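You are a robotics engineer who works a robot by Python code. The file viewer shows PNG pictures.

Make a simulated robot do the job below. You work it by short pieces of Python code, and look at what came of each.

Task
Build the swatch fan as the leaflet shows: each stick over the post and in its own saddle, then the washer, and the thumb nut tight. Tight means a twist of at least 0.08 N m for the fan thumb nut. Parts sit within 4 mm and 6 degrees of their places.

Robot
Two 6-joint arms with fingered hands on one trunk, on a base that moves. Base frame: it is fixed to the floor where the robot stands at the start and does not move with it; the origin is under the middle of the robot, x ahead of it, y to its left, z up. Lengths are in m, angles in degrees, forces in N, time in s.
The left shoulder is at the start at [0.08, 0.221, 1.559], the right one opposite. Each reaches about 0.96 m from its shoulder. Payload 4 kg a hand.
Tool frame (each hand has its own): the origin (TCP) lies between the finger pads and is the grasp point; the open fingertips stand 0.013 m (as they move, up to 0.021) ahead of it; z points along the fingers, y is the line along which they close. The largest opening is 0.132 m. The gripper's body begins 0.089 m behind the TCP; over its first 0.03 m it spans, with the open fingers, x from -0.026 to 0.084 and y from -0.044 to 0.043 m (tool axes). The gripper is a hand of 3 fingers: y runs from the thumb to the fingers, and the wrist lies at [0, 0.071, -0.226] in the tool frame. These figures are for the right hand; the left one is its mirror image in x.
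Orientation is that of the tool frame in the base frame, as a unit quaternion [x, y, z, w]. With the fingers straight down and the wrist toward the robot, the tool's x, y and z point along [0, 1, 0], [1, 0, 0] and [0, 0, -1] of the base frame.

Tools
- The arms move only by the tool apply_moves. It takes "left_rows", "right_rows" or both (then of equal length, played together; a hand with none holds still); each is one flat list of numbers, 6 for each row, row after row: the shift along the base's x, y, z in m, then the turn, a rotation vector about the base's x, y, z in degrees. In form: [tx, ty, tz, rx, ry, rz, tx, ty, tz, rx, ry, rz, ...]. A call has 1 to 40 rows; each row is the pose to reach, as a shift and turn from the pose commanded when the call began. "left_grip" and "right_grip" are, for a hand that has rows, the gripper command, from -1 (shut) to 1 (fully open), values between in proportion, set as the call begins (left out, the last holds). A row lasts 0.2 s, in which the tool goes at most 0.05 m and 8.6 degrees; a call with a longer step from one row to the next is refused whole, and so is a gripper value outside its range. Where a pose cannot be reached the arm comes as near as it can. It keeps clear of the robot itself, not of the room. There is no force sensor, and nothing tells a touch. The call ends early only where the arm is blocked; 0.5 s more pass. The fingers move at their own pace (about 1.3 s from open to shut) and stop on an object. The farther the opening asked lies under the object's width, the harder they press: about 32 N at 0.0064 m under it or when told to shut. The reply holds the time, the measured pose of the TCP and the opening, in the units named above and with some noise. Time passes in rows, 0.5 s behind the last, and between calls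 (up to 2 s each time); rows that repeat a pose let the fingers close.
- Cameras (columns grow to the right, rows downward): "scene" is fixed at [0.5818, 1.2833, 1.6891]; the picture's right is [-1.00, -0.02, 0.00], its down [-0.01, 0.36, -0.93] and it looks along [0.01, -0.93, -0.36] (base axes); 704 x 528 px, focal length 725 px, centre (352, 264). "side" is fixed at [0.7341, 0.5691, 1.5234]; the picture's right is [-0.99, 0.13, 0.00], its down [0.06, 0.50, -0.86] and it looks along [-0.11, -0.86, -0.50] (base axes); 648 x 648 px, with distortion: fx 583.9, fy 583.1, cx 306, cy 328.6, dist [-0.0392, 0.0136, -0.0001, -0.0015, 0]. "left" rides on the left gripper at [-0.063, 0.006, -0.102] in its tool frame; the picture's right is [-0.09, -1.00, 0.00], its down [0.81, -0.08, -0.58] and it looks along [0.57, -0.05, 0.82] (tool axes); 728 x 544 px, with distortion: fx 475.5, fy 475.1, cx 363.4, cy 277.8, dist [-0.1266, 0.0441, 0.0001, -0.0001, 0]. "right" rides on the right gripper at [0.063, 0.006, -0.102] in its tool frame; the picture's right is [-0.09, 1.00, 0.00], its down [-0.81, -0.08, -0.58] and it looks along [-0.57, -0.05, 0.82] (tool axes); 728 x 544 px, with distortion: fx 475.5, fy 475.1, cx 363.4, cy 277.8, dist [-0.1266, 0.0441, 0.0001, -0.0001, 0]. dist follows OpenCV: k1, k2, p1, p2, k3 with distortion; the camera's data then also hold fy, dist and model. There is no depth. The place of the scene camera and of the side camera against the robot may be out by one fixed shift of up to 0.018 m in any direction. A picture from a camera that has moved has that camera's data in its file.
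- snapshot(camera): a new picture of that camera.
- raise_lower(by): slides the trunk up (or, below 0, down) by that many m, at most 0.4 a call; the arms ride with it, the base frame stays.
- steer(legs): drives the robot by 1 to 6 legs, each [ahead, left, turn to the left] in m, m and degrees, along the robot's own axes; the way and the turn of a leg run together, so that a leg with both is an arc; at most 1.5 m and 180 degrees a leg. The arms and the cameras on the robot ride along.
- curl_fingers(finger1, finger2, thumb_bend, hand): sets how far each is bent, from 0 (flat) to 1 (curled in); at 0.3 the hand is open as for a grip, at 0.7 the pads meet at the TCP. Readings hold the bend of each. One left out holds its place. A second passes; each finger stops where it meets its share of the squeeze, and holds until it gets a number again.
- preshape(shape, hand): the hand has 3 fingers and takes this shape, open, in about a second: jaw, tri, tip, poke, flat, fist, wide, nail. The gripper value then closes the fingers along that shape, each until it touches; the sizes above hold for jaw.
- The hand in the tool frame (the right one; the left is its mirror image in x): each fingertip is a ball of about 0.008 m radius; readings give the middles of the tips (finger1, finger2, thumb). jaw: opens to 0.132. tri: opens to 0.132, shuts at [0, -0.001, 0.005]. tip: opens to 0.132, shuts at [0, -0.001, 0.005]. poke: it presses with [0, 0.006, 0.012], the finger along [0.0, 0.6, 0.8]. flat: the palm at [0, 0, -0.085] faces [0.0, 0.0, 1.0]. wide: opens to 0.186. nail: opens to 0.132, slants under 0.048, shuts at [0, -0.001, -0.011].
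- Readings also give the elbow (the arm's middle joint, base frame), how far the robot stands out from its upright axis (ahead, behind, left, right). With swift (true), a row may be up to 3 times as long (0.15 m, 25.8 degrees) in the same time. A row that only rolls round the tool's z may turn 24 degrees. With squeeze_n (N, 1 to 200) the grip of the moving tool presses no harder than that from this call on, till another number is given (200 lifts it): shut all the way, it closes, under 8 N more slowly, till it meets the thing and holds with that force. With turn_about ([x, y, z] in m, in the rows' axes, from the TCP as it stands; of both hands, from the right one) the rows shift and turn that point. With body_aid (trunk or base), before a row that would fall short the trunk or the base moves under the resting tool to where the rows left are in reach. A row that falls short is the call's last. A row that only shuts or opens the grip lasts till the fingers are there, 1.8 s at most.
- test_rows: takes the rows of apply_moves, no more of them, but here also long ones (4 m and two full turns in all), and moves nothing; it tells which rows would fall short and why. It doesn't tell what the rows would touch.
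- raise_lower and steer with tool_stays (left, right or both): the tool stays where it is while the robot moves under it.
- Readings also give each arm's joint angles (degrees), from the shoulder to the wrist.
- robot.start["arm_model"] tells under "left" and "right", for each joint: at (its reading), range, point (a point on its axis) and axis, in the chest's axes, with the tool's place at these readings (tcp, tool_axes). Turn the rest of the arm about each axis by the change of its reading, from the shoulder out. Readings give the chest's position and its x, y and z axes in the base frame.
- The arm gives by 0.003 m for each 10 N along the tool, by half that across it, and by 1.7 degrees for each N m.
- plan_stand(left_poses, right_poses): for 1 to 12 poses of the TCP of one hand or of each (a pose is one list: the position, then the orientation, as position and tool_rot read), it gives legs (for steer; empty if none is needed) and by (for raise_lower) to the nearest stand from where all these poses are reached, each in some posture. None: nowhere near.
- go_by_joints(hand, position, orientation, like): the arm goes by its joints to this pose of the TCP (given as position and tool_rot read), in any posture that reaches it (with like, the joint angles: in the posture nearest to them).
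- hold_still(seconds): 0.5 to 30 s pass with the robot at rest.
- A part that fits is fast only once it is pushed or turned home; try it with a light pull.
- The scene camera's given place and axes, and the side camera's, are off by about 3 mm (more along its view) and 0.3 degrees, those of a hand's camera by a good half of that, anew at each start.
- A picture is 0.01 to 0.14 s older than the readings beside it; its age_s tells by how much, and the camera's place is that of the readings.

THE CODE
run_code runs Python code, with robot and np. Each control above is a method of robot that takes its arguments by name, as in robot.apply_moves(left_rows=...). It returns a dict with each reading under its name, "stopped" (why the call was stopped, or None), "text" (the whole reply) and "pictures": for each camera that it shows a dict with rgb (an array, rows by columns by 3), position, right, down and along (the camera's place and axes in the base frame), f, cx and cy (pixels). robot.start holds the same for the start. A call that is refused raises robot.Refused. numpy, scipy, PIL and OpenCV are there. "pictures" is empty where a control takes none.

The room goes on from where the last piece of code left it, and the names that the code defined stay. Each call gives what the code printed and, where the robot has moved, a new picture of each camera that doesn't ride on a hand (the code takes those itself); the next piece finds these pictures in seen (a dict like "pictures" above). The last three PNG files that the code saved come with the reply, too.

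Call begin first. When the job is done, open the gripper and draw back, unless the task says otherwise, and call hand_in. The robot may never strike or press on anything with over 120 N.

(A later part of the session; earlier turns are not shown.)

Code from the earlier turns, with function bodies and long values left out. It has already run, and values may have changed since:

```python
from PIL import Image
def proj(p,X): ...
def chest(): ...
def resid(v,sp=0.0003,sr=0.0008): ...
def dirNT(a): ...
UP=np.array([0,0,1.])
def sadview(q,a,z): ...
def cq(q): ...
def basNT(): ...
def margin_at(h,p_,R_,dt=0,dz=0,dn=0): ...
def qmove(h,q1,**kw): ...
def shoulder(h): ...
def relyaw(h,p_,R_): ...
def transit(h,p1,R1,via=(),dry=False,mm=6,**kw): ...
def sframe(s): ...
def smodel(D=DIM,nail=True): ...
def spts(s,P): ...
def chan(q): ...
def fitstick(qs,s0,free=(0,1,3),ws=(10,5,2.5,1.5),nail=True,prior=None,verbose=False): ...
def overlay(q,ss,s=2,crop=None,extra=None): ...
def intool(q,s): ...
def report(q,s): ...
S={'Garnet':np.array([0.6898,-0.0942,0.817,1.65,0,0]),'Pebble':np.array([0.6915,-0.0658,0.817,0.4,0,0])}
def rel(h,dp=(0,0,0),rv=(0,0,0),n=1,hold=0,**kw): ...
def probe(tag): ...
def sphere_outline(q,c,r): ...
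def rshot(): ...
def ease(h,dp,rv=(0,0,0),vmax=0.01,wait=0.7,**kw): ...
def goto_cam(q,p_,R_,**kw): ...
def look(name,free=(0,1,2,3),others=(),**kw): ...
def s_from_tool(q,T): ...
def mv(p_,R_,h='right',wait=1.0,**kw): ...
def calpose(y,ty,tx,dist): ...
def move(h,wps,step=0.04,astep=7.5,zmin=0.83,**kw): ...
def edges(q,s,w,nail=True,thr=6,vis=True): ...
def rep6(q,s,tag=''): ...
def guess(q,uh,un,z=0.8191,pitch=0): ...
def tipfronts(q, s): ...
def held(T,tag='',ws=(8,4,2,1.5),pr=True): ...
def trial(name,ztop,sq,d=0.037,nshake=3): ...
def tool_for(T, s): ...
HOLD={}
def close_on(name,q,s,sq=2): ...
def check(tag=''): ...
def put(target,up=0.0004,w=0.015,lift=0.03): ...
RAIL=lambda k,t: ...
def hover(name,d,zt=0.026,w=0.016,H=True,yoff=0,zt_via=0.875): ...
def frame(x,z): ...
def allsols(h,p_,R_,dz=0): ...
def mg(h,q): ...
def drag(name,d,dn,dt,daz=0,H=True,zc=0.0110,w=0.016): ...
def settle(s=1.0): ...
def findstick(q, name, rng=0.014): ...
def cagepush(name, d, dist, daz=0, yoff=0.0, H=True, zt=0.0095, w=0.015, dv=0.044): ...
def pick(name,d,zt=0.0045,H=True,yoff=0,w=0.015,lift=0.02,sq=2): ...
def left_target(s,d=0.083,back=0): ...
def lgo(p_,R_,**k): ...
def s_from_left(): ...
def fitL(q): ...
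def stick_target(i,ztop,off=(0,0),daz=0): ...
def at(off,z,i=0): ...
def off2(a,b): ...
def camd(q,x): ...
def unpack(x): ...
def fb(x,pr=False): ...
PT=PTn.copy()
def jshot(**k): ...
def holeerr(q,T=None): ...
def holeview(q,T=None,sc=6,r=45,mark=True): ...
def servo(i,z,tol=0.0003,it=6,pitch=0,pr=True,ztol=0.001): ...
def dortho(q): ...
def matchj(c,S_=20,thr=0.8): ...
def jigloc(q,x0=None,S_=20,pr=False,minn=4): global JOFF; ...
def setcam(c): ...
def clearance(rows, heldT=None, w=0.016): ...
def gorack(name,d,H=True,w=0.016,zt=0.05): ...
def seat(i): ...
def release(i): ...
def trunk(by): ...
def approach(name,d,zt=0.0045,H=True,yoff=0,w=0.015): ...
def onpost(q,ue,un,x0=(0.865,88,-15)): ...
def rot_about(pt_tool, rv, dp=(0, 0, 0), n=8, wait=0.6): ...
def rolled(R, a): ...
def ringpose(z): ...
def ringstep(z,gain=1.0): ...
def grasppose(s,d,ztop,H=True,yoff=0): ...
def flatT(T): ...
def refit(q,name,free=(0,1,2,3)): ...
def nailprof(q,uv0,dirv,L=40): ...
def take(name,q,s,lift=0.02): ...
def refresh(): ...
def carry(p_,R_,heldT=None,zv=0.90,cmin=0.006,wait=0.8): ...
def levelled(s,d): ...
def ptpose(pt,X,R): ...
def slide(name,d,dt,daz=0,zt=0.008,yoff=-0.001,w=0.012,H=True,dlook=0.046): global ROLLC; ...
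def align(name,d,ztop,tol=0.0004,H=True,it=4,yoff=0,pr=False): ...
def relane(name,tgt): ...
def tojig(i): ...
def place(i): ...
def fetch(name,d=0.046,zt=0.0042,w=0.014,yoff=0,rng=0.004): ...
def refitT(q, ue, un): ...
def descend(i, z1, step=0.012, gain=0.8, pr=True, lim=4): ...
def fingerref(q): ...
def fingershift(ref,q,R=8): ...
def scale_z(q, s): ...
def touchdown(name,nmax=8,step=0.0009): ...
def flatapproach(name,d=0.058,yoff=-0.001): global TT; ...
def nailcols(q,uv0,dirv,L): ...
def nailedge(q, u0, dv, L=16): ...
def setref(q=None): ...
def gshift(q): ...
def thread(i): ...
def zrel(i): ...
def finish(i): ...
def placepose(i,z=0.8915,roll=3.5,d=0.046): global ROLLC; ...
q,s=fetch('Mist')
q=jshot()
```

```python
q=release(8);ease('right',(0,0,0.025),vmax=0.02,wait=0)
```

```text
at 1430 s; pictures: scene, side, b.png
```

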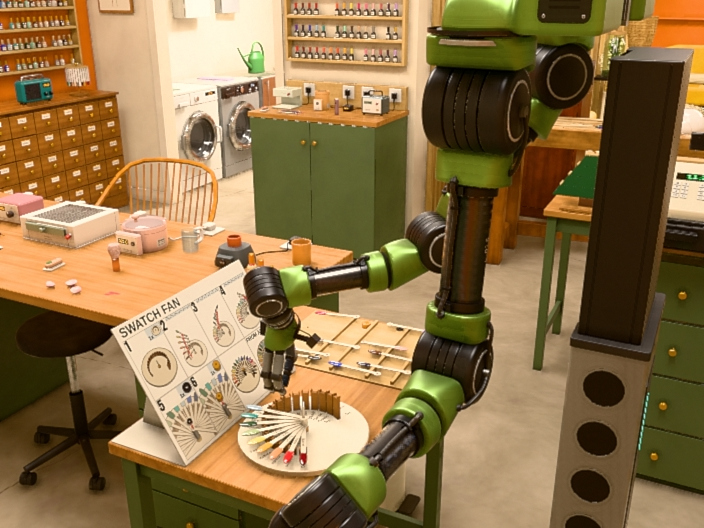

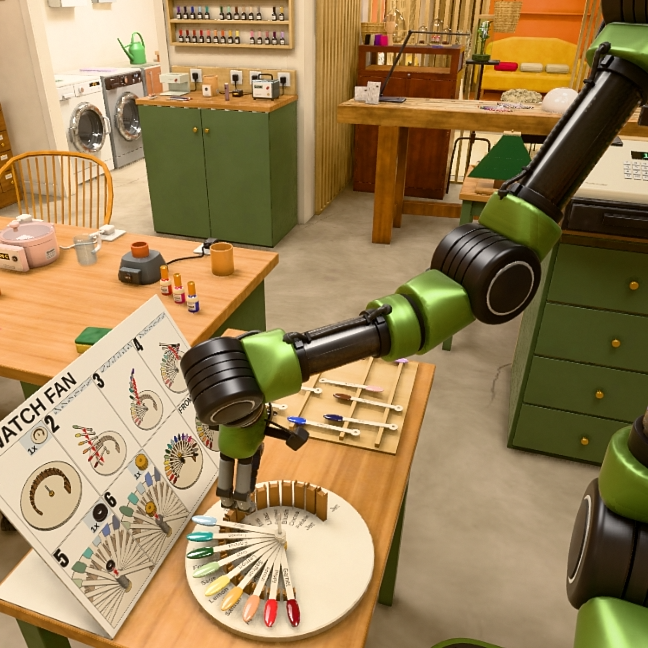

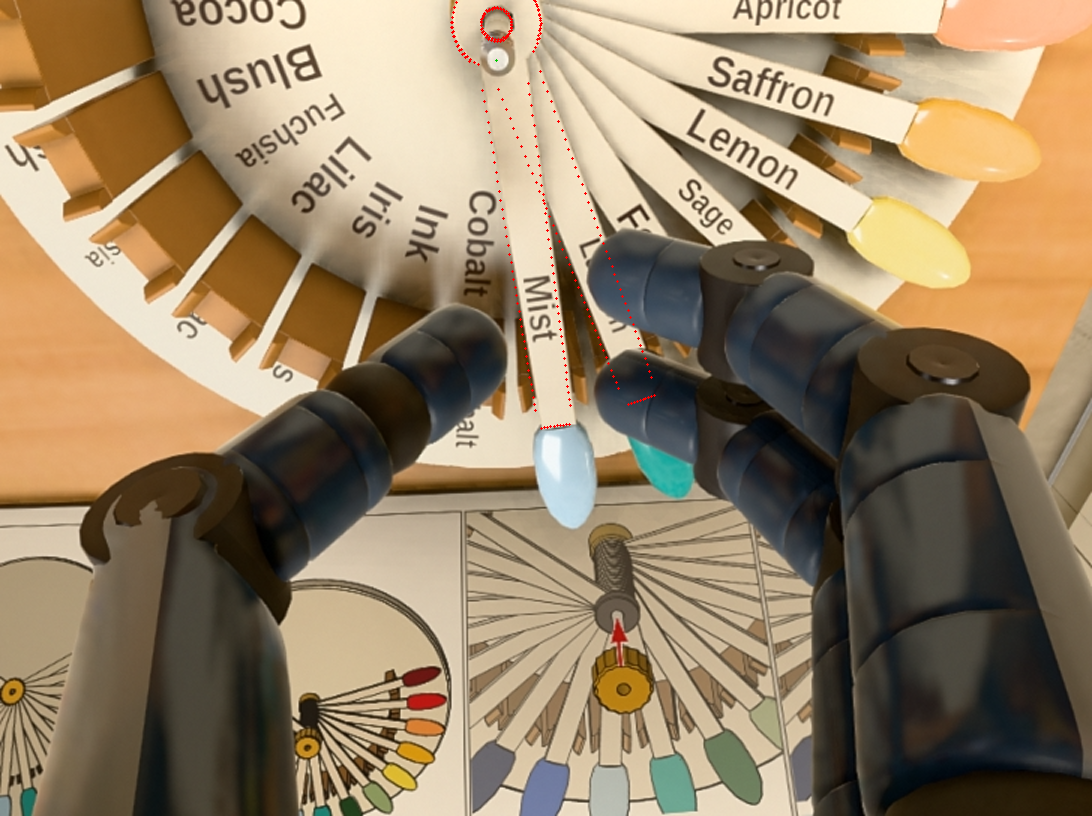

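```python
trunk(0.05)
print([round(RAIL(k,0.03),4) for k in(1,2,3,4)],[round(RAIL(k,0.0),4) for k in(1,2,3,4)],[round(RAIL(k,-0.067),4) for k in(1,2,3,4)])
gorack('Cobalt',0.047)
q=rshot();s,i=findstick(q,'Cobalt',0.004);print(s,i)
Image.fromarray(overlay(q,[s,S['Ink']],s=1.5)).save('a.png')
```

```text
chest [0.1766 0.2219 1.5726] [0.6731 0.3146 0.9149] [-42.7  32.4   0.   41.5 -29.5 -96.4 -49.4]
[0.5475, 0.6118, 0.706, 0.7695] [0.5483, 0.6126, 0.7068, 0.7703] [0.5501, 0.6144, 0.7086, 0.7721]
carry z 0.900 turn -5 tilt 0 clear (0.0073, 6) margin 15.3
[0.5898 0.0308 0.8182 0.3697 0.3415 0.    ] {'n': [22, 32, 78, 10], 'med': [-0.59, 0.34, -0.09, 0.18], 'mad': 0.15}
at 1435 s; pictures: scene, side, a.png
```

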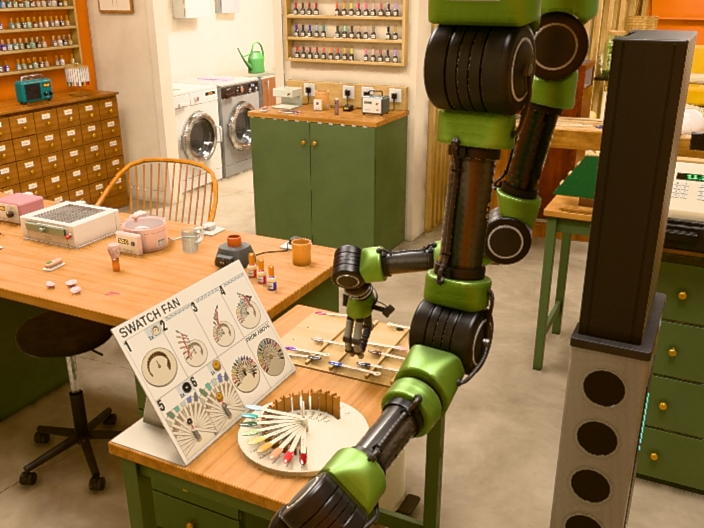

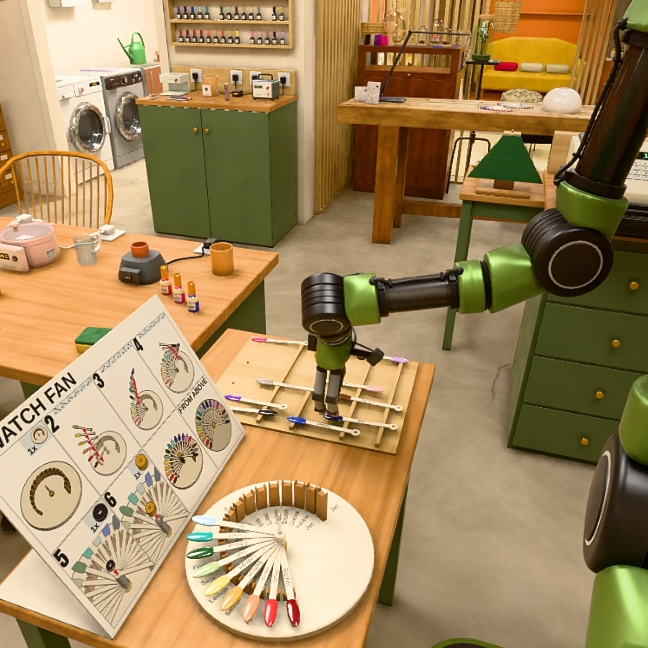

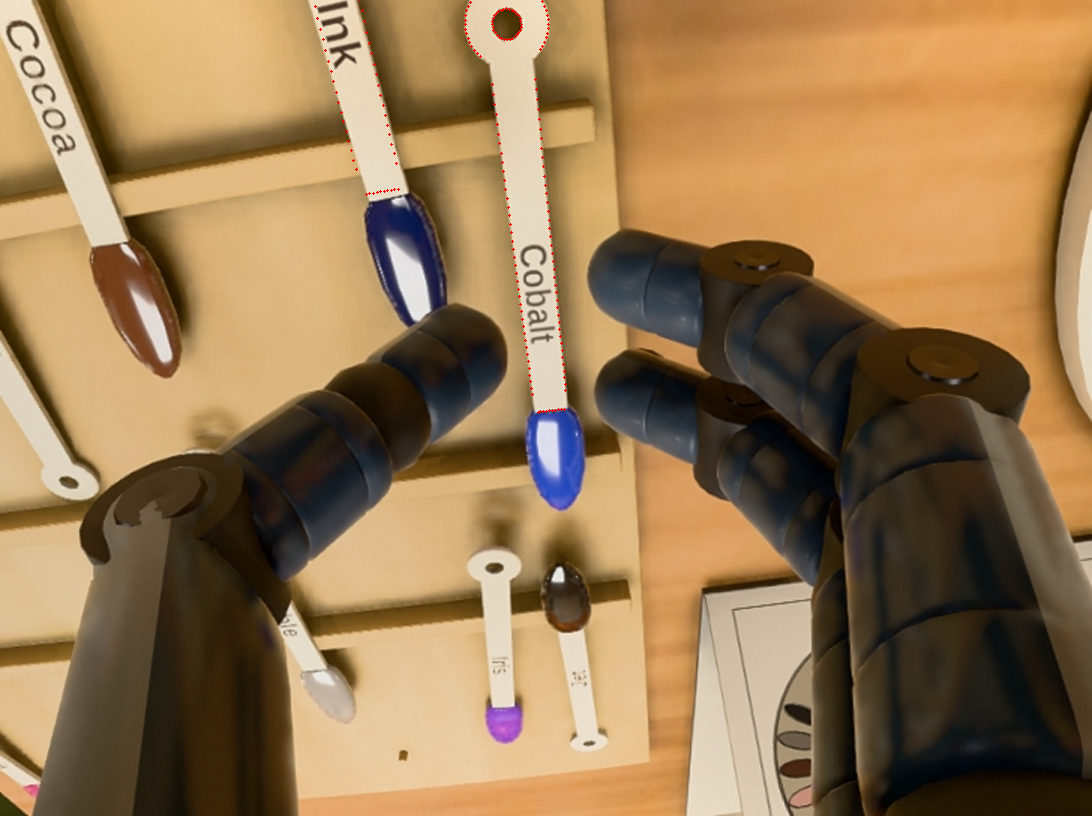

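```python
q0,q=slide('Ink',0.0435,-0.012,zt=0.0085,yoff=0.0008)
Image.fromarray(np.hstack([q0['rgb'],overlay(q,[S['Ink'],S['Cobalt']],s=1.0)])).save('a.png')
```

```text
hole in tool mm [45.8  0.7 17.7] mid y,z [ 0.55 17.93] yaw -0.17 pitch -0.27
hole in tool mm [43.3  0.7  8.6] mid y,z [0.56 8.61] yaw -0.16 pitch 0.03
wanted [ 0.5274 -0.0177  0.8191  4.5227] got [ 0.5281 -0.021   0.8187  4.9988]
at 1453 s; pictures: scene, side, a.png
```

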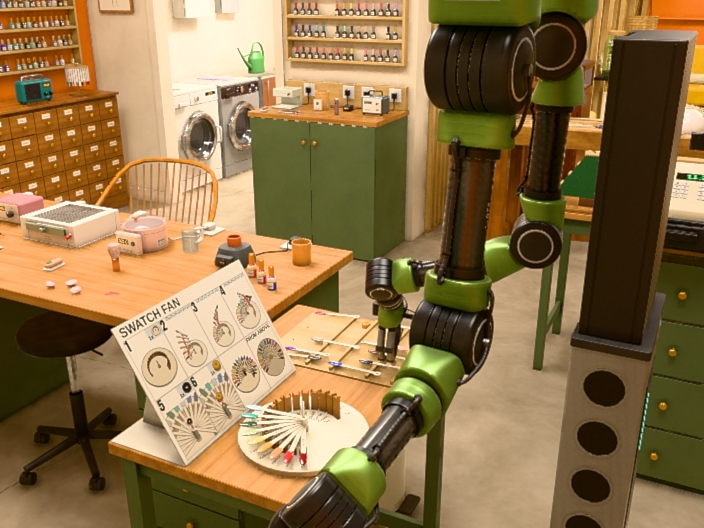

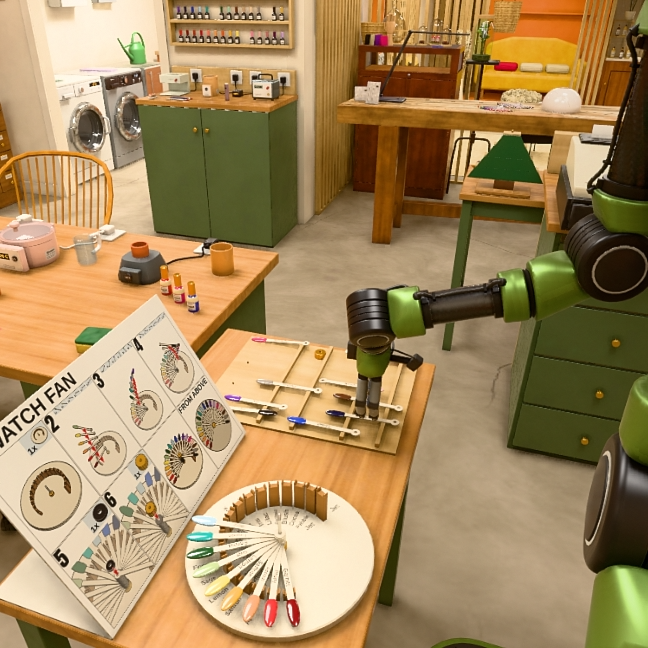

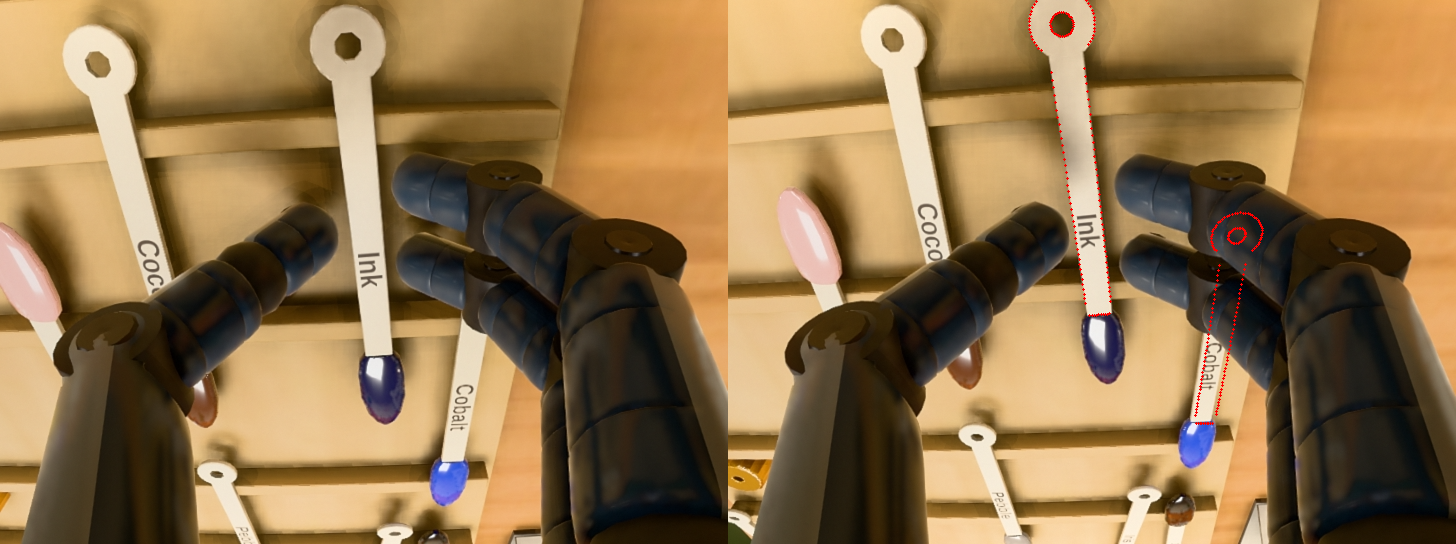

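```python
ease('right',(0,0,0.02),vmax=0.02,wait=0)
q,s=fetch('Cobalt',d=0.0465);print(s)
```

```text
carry z 0.900 turn -3 tilt 0 clear (0.0416, 6) margin 22.6
[0.5895 0.0303 0.8192 0.4415 0.3415 0.    ] {'n': [22, 32, 78, 10], 'med': [-0.58, 0.27, -0.09, 0.17], 'mad': 0.16}
hole in tool mm [46.4 -0.4 18.2] mid y,z [-0.42 18.09] yaw -0.07 pitch 0.11
aligned [0.5897 0.031  0.8179 0.437  0.3415] hole in tool mm [46.7 -0.5  4.1] mid y,z [-0.2   4.12] yaw 0.43 pitch 0.0
closed mad0.14 t 1466.6 w 0.0051 hole [47.  -0.1  2. ] mid [-0.1  3.1] yaw -0.0 pitch -1.3 roll -2.7 [ 11.   10.5 -13.4]
hole in tool mm [46.7 -0.3  4.3] mid y,z [-0.2   4.29] yaw 0.08 pitch 0.02
now    mad0.17 t 1470.1 w 0.0051 hole [47.  -0.1  1.9] mid [-0.1  3.1] yaw -0.0 pitch -1.5 roll -3.0 [ 11.   10.5 -13.4]
hole in tool mm [46.7 -0.3  4.2] mid y,z [-0.19  4.31] yaw 0.11 pitch -0.17
[0.5893 0.031  0.8377 0.1492 0.2372 0.0487]
at 1470 s; pictures: scene, side, c.png
```

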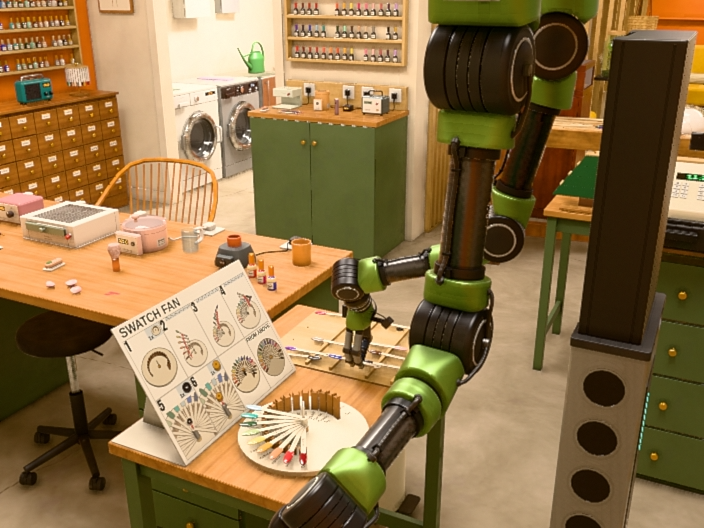

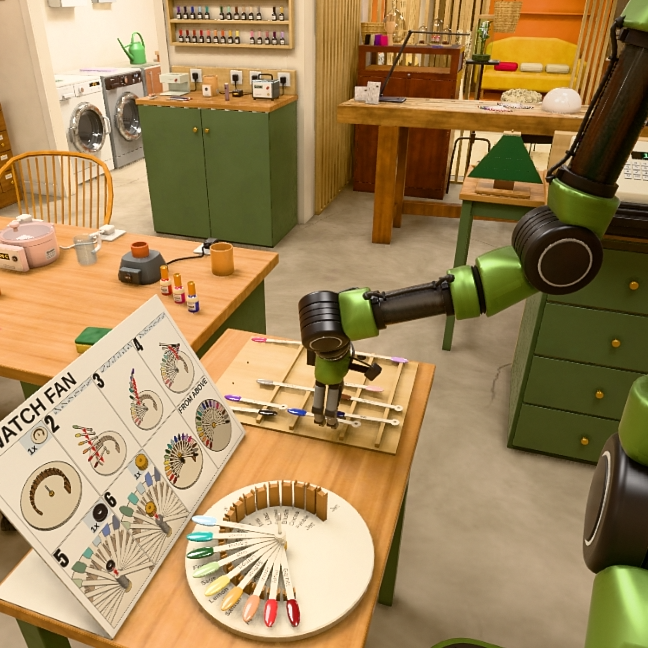

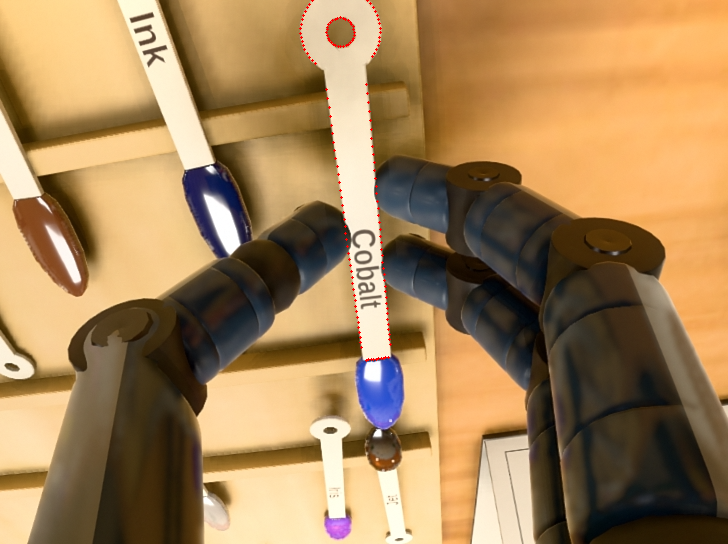

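```python
q=place(9)
```

```text
carry z 0.910 turn -7 tilt 0 clear (0.0085, 9) margin 11.8
grip shift [0.07 0.   1.  ]
   err mm [-2.63 -0.14] z 0.9038 daz 0.0 pitch -0.1 n 14
   err mm [-0.2  0.5] z 0.8917 daz 0.1 pitch 0.3 n 14
   err mm [-0.33 -0.2 ] z 0.8918 daz 0.1 pitch -0.1 n 14
   err mm [-0.22  0.38] z 0.8907 daz 0.1 pitch -0.2 n 14
   err mm [ 0.07 -0.55] z 0.8917 daz 0.1 pitch -0.1 n 14
   err mm [0.05 0.11] z 0.8916 daz 0.1 pitch -0.1 n 14
   z 0.8818 (0.8) err [-0.42  0.61] daz 0.0 shift [-3.7 -0.2  1. ] n 13
time_s: 1485.2
left_position: [0.6982, 0.5978, 0.8855]
left_tool_rot: [-0.595, 0.804, 0.007, 0.029]
left_gripper_width: 0.0178
left_shape: jaw
left_bend: [0.64, 0.64, 0.64]
left_fingertips: [[-0.0116, 0.0169, 0.0071], [0.0115, 0.0174, 0.0054], [0.0004, -0.0184, 0.0028]]
left_joint angles: [84.8, 1.5, 0.0, 79.9, 41.6, -71.8, 93.0]
left_elbow: [0.4442, 0.3222, 1.1973]
right_position: [0.7372, -0.0227, 0.8841]
right_tool_rot: [0.287, 0.958, 0.026, 0.007]
right_gripper_width: 0.0074
right_shape: jaw
right_bend: [0.69, 0.69, 0.67]
right_fingertips: [[0.0125, 0.0102, 0.0049], [-0.012, 0.0099, 0.0058], [-0.0001, -0.0124, 0.0039]]
right_joint angles: [-40.4, 45.2, 0.0, 11.3, -23.9, -85.8, -34.4]
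right_elbow: [0.5106, -0.0394, 1.3334]
right hand out of reach, approached as far as the arm can: row 2 (row 2: the arm is stretched; short by 0.005 m and 0.0 degrees)
right joints allow a turn about the tool's z of: [0.0, 0.0]
trunk travel left (down, up): [-0.824, 0.016]
robot x, y, heading: [0.2455, 0.1217, -26.4]
stands out: [0.564, 0.29, 0.707, 0.319]
chest position: [0.2567, 0.121, 1.5733]
chest axes: [[0.898, -0.4399, -0.0018], [0.4399, 0.898, -0.0017], [0.0024, 0.0008, 1.0]]
Traceback (most recent call last):
  File "code157", line 8, in place
    q=tojig(i);q,ims=thread(i);g=gshift(q)
                     ~~~~~~^^^
  File "code175", line 24, in thread
    if zrel(i)<0.880: q,ims2=descend(i,zrel(i),step=0.009,gain=0.7,lim=5);ims=ims+ims2[1:]
                             ~~~~~~~^^^^^^^^^^^^^^^^^^^^^^^^^^^^^^^^^^^^^
  File "code160", line 10, in descend
    ease('right',c*gain-UP*dz,wait=0.5)
    ~~~~^^^^^^^^^^^^^^^^^^^^^^^^^^^^^^^
  File "code44", line 12, in ease
    if r['stopped'] or 'out of reach' in r['text']: print(r['text']);raise RuntimeError('stopped')
                                                                     ^^^^^^^^^^^^^^^^^^^^^^^^^^^^^
RuntimeError: stopped
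at 1485 s; pictures: scene, side
```

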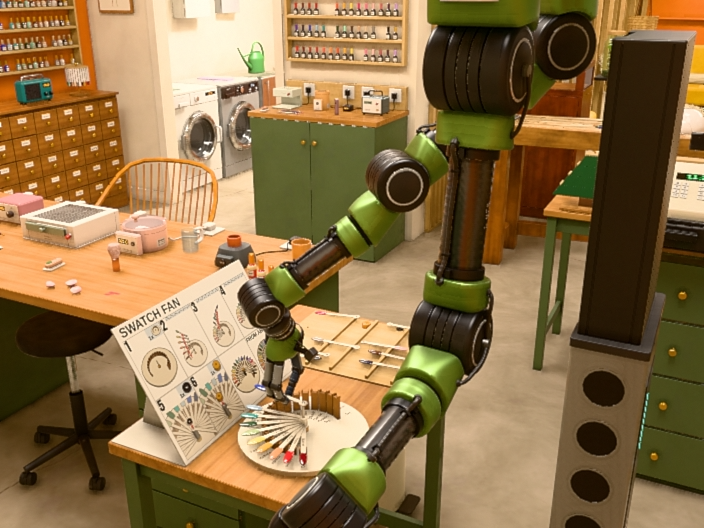

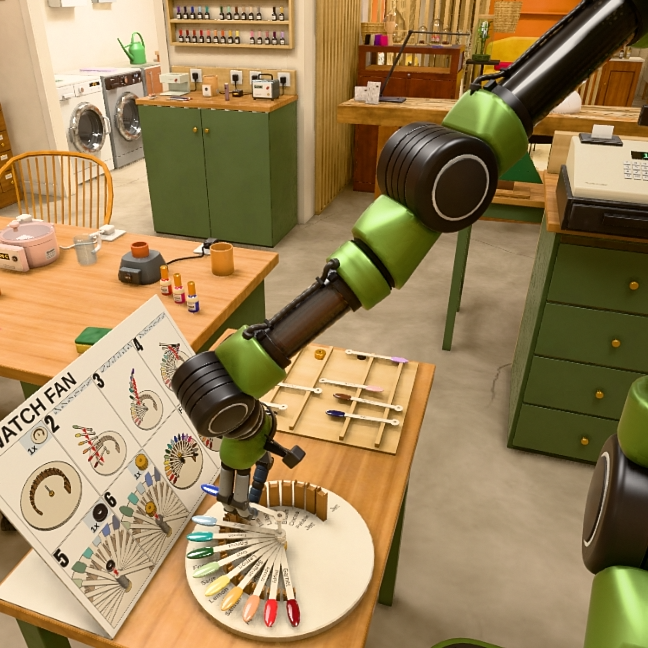

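```python
q=jshot();e,s=holeerr(q);print(e*1000,s,gshift(q),zrel(9))
Image.fromarray(overlay(q,[s],s=1.5,extra=[PT])).save('a.png');Image.fromarray(holeview(q)).save('b.png')
for i in range(9,18):
    print(i,[[round(margin_at('right',*placepose(i,z),dz=dz)[0]) for z in(0.8915,seat(i)+0.0125)] for dz in(0,-0.01,-0.02,-0.03,-0.05)])
```

```text
[-1.1868  0.5038] [ 0.6243  0.3092  0.8815 -7.0421 -0.1587  0.0826] [-1.2061  2.5     1.    ] 0.8604679984811554
9 [[16, -99], [18, -99], [15, -99], [12, 15], [8, 15]]
10 [[16, -99], [14, -99], [11, 8], [8, 17], [4, 10]]
11 [[13, -99], [9, 2], [7, 15], [4, 11], [0, 6]]
12 [[9, 7], [6, 14], [4, 10], [1, 7], [-3, 2]]
13 [[7, 13], [4, 10], [2, 7], [-1, 4], [-5, 0]]
14 [[6, 11], [4, 8], [2, 6], [0, 4], [-4, -1]]
15 [[7, 11], [5, 9], [4, 7], [2, 5], [-2, 1]]
16 [[11, 14], [9, 12], [7, 10], [6, 8], [2, 5]]
17 [[16, 18], [15, 17], [13, 15], [12, 13], [9, 10]]
at 1485 s; pictures: a.png, b.png
```

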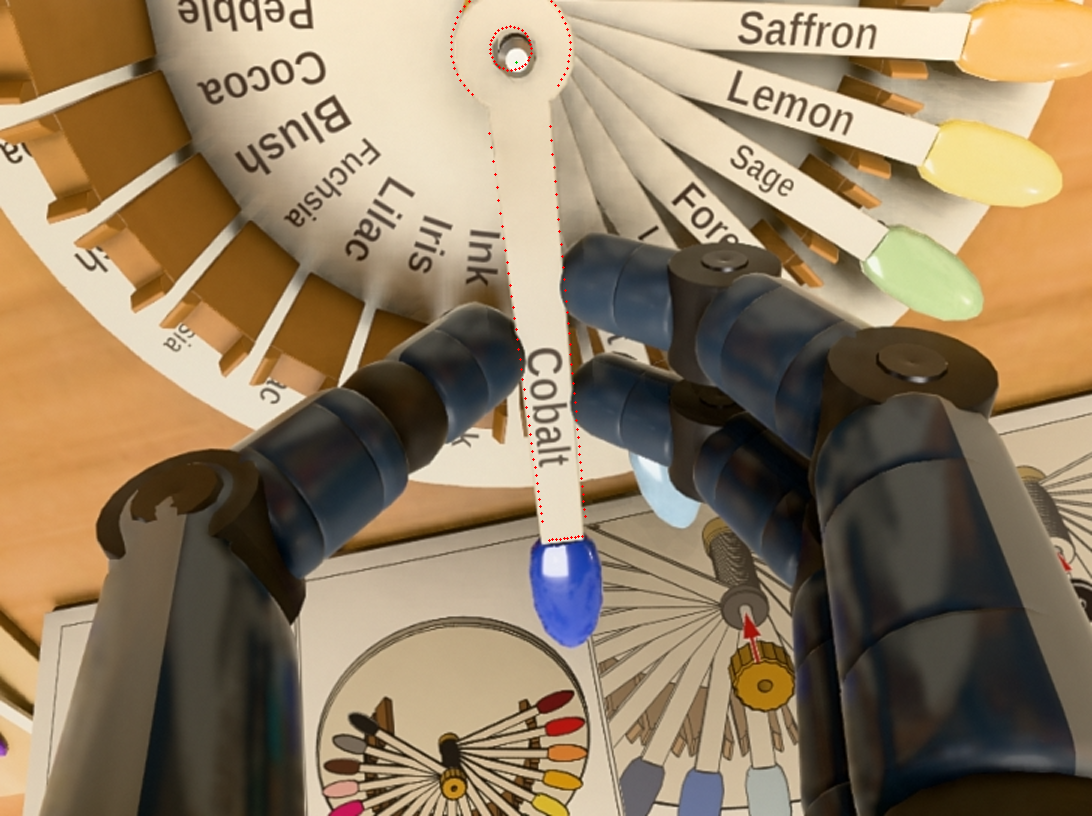

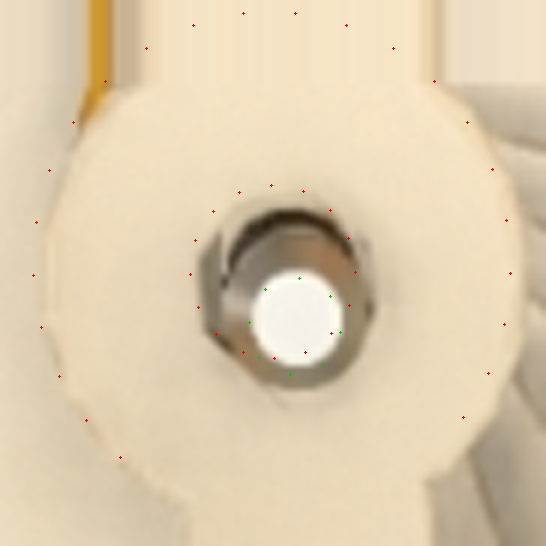

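```python
c=q['TR']@np.r_[e,0]*[1,1,0]
ease('right',c*0.6+UP*0.016,wait=0.5)
q=jshot();e,s=holeerr(q);print(e*1000,s,gshift(q))
trunk(-0.035)
q=jshot();e,s=holeerr(q);print(e*1000,s,gshift(q))
Image.fromarray(overlay(q,[s],s=1.5,extra=[PT])).save('a.png');Image.fromarray(holeview(q)).save('b.png')
```

```text
[-0.9093  1.2176] [ 0.6245  0.3085  0.8975 -7.0359 -0.1599  0.0939] [-0.4763  2.25    1.    ]
chest [0.1773 0.2216 1.5383] [0.674  0.302  0.9028] [ -40.3   32.     0.    45.8  -24.7 -105.2  -43.2]
[-0.9407  1.2578] [ 0.6245  0.3085  0.8978 -7.0295 -0.1698  0.0832] [-0.3982  2.25    1.    ]
at 1489 s; pictures: scene, side, a.png, b.png
```

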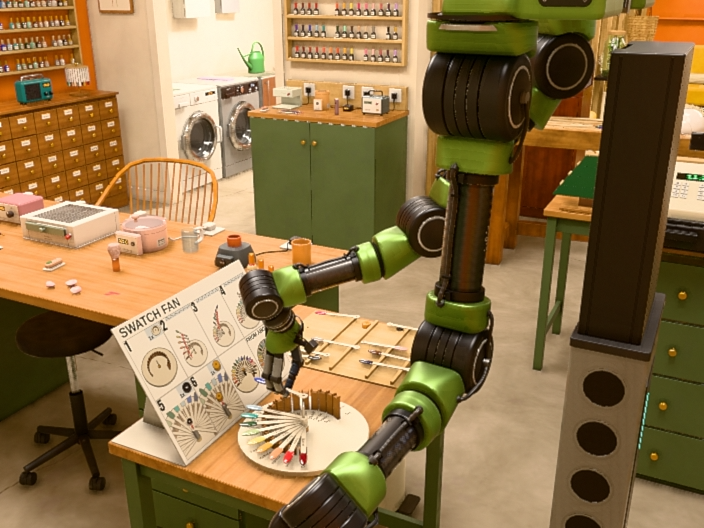

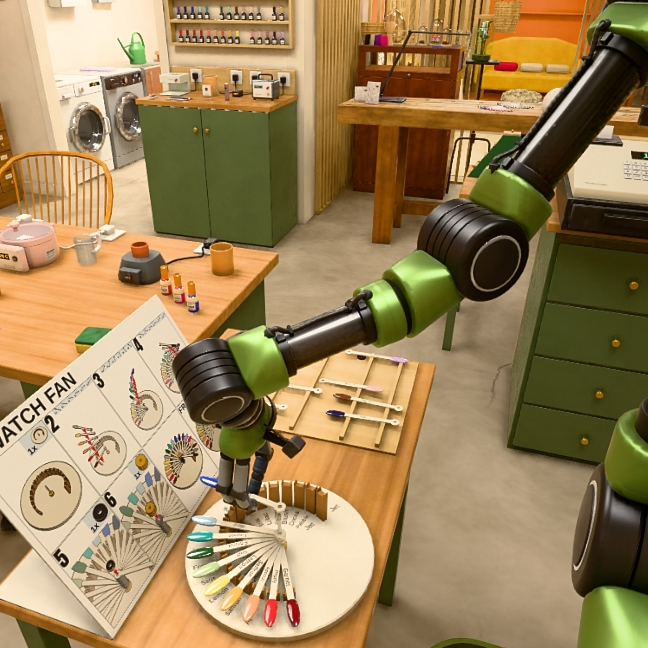

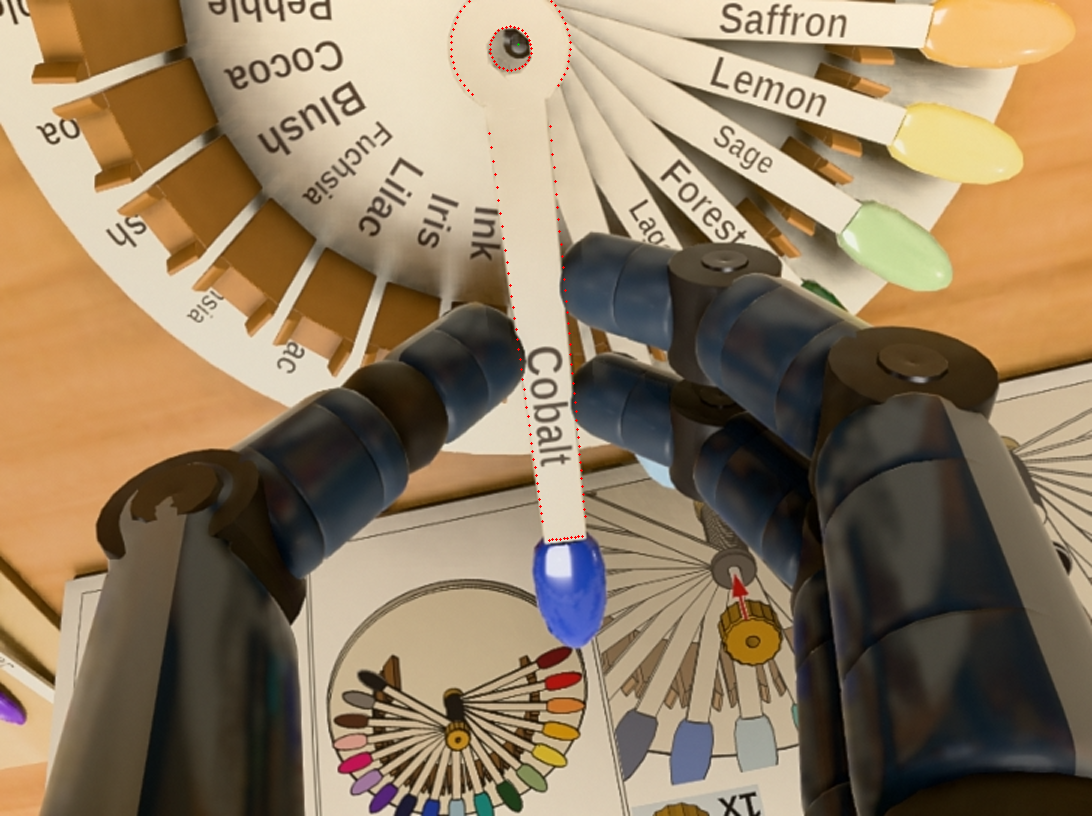

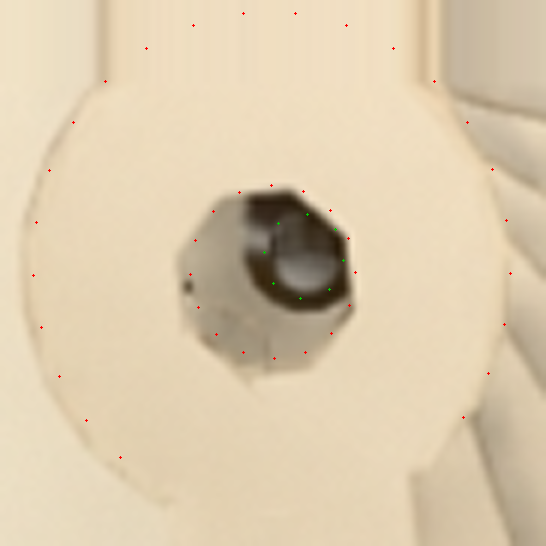

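```python
u=proj(q,spts(s,np.array([[0,0],[0.0926,0]])))
HOLD['T']=refitT(q,u[0]+[-1.1,1.6],u[1]+[-0.5,1.6]);setref(q)
q=finish(9)
```

```text
d,y,yaw,droop [46.4  -0.43  0.17 -0.27]
   err mm [-0.7   1.55] z 0.8973 daz 0.1 pitch 0.3 n 13
   err mm [0.24 0.24] z 0.8916 daz 0.1 pitch 0.3 n 14
   z 0.8810 (-0.0) err [-0.12 -0.12] daz 0.0 shift [0. 0. 1.] n 13
   z 0.8740 (-0.2) err [-0.12 -0.71] daz 0.1 shift [0.2 0.  1. ] n 13
   z 0.8670 (-0.2) err [-0.19 -0.08] daz 0.1 shift [ 0.1 -0.2  1. ] n 13
   z 0.8608 (0.4) err [0.58 0.16] daz 0.0 shift [-0.1 -1.2  1. ] n 12
at 1504 s; pictures: scene, side, a.png, b.png
```

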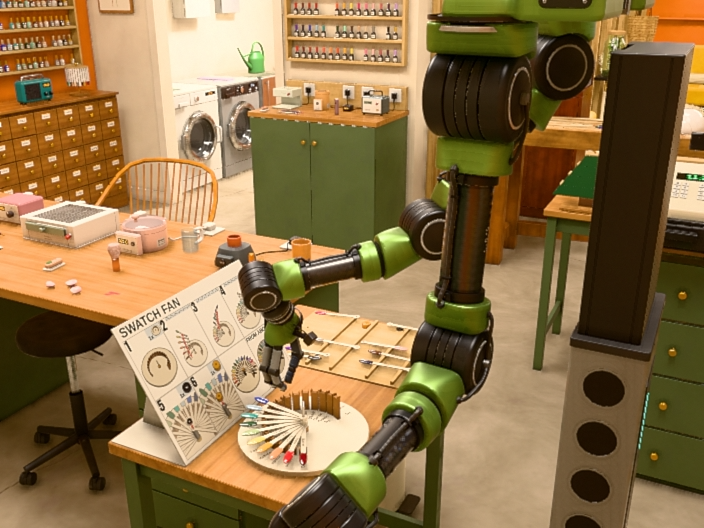

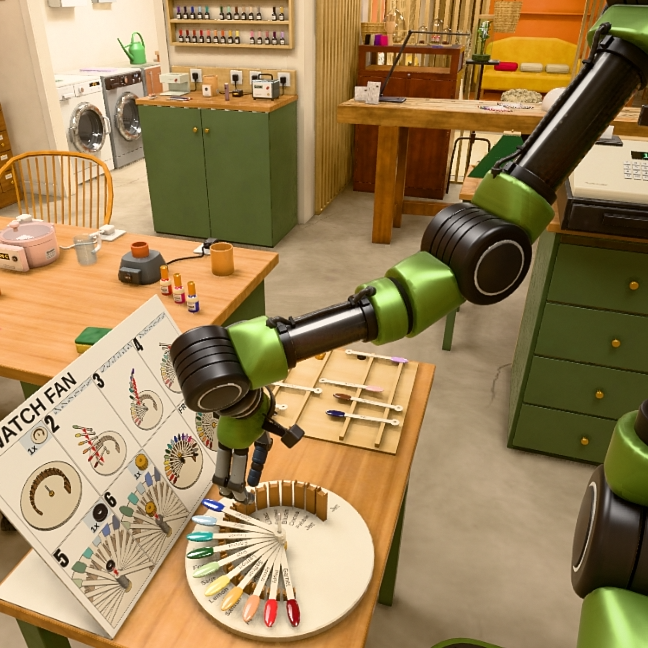

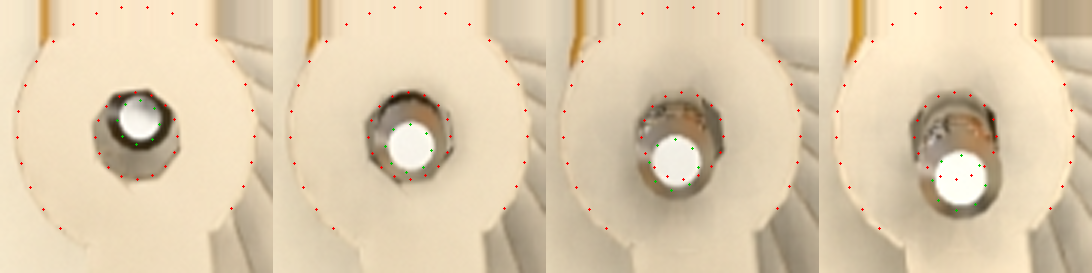

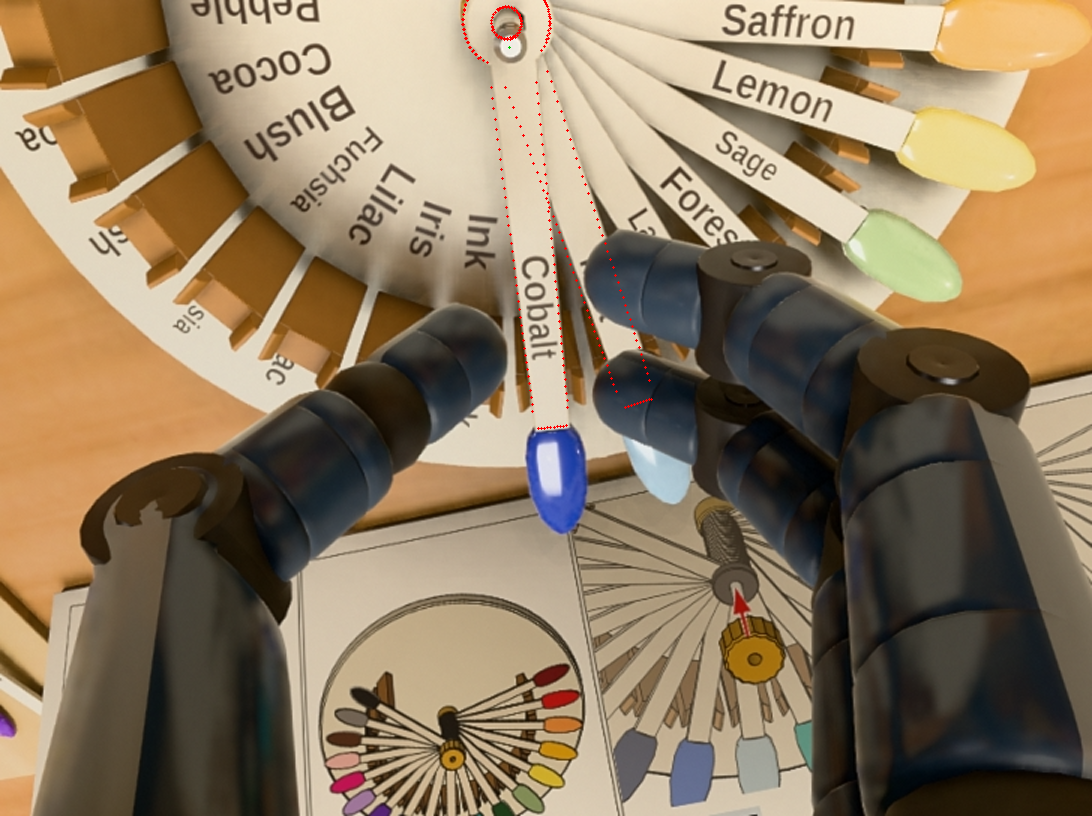

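```python
def bestchest(i,roll=3.5):
    c0=chest()[0][2];best=(-99,None)
    for cz in np.arange(1.51,1.585,0.005):
        ms=[]
        for z in(0.905,seat(i)+0.010):
            m,qq=margin_at('right',*placepose(i,z,roll),dz=cz-c0)
            ms.append(-99 if qq is None else min(m,qq[3]-18))
        if min(ms)>best[0]: best=(min(ms),cz)
    return best
for i in range(10,18): print(i,np.round(bestchest(i),3),np.round(bestchest(i,5),3))
q,s=fetch('Ink');print(s)
```

```text
10 [5.33  1.545] [6.641 1.55 ]
11 [3.726 1.555] [5.033 1.56 ]
12 [3.101 1.565] [5.661 1.575]
13 [4.889 1.58 ] [5.065 1.58 ]
14 [4.504 1.58 ] [4.914 1.58 ]
15 [6.121 1.58 ] [6.695 1.58 ]
16 [9.758 1.58 ] [10.415  1.58 ]
17 [15.248  1.58 ] [15.897  1.58 ]
carry z 0.900 turn 12 tilt 6 clear (0.0098, 5) margin 6.2
[ 0.5272 -0.0193  0.8196  5.0511  0.      0.    ] {'n': [22, 31, 78, 10], 'med': [-0.42, 0.23, -0.05, 0.16], 'mad': 0.16}
hole in tool mm [46.3 -1.6 17.9] mid y,z [-1.33 17.82] yaw 0.32 pitch 0.05
aligned [ 0.5276 -0.0202  0.8173  5.0496  0.    ] hole in tool mm [46.  -0.1  4.2] mid y,z [-0.25  4.1 ] yaw -0.16 pitch 0.13
closed mad0.19 t 1516.9 w 0.0066 hole [46.1 -0.3  2.2] mid [0.2 3. ] yaw 0.6 pitch -1.1 roll -3.0 [ 11.3  11.4 -11.9]
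hole in tool mm [46.  -0.4  4.1] mid y,z [0.11 4.07] yaw 0.7 pitch 0.07
now    mad0.26 t 1520.8 w 0.0066 hole [46.1 -0.3  2.3] mid [0.2 3.1] yaw 0.6 pitch -1.0 roll -3.4 [ 11.3  11.4 -11.9]
hole in tool mm [46.  -0.4  4.2] mid y,z [0.11 4.15] yaw 0.7 pitch 0.11
[ 0.5284 -0.0203  0.8388  5.7896  0.0187  0.0084]
at 1521 s; pictures: scene, side, c.png
```

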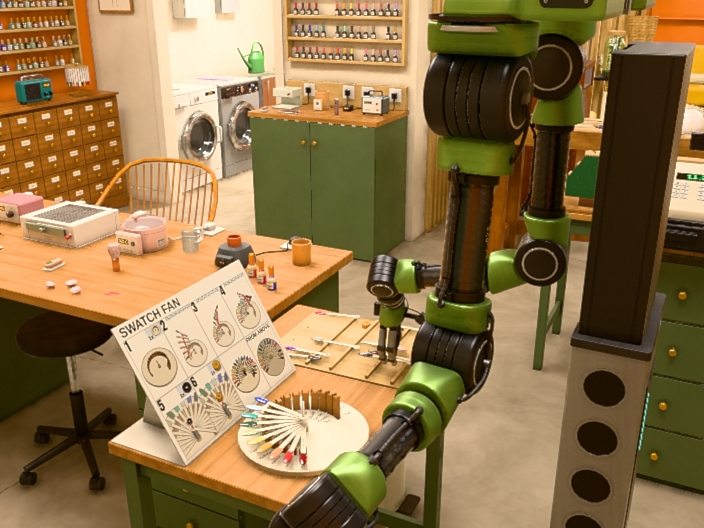

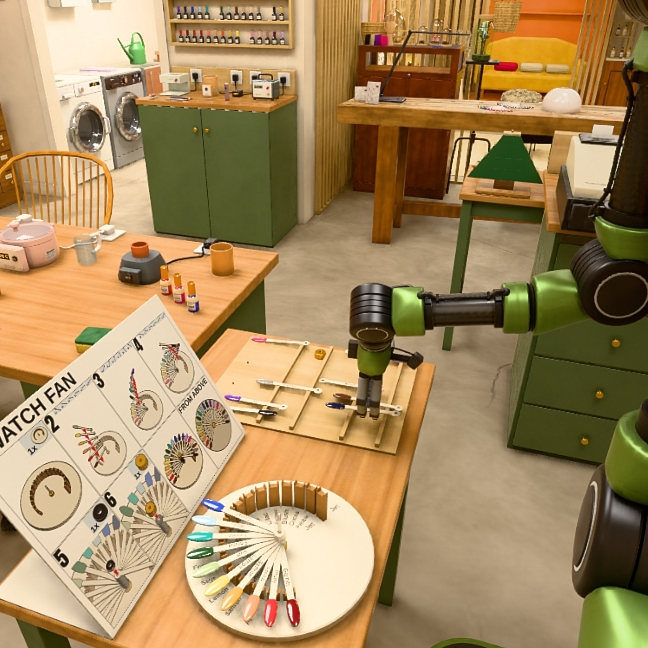

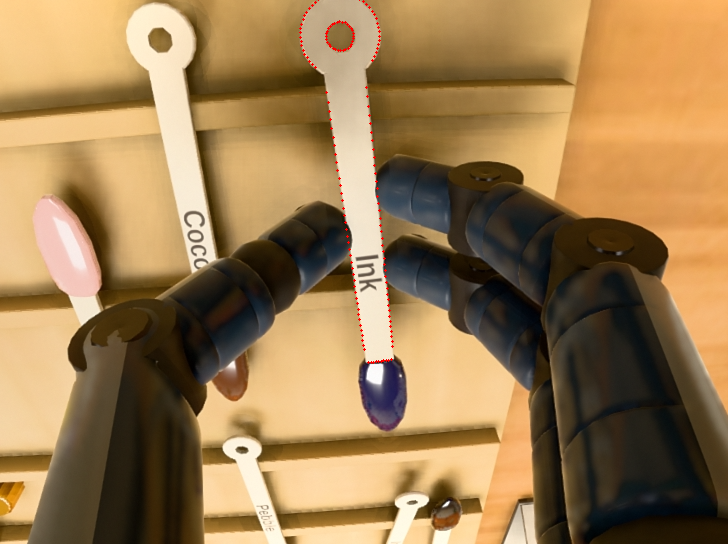

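```python
trunk(1.545-chest()[0][2])
q=place(10)
```

```text
chest [0.1757 0.2202 1.5436] [ 0.5726 -0.0156  0.8432] [ -7.7  -7.9   0.   88.1 -36.5 -83.6 -82.3]
carry z 0.920 turn -26 tilt 12 clear (0.0082, 21) margin 5.3
grip shift [99. 99.  0.]
Traceback (most recent call last):
  File "code197", line 2, in <module>
    q=place(10)
  File "code157", line 8, in place
    q=tojig(i);q,ims=thread(i);g=gshift(q)
  File "code157", line 5, in tojig
    if np.abs(g[:2]).max()>2.5: big(q,'err.png',1.5);raise RuntimeError('moved in grip')
                                                     ^^^^^^^^^^^^^^^^^^^^^^^^^^^^^^^^^^^
RuntimeError: moved in grip
at 1526 s; pictures: scene, side, err.png
```

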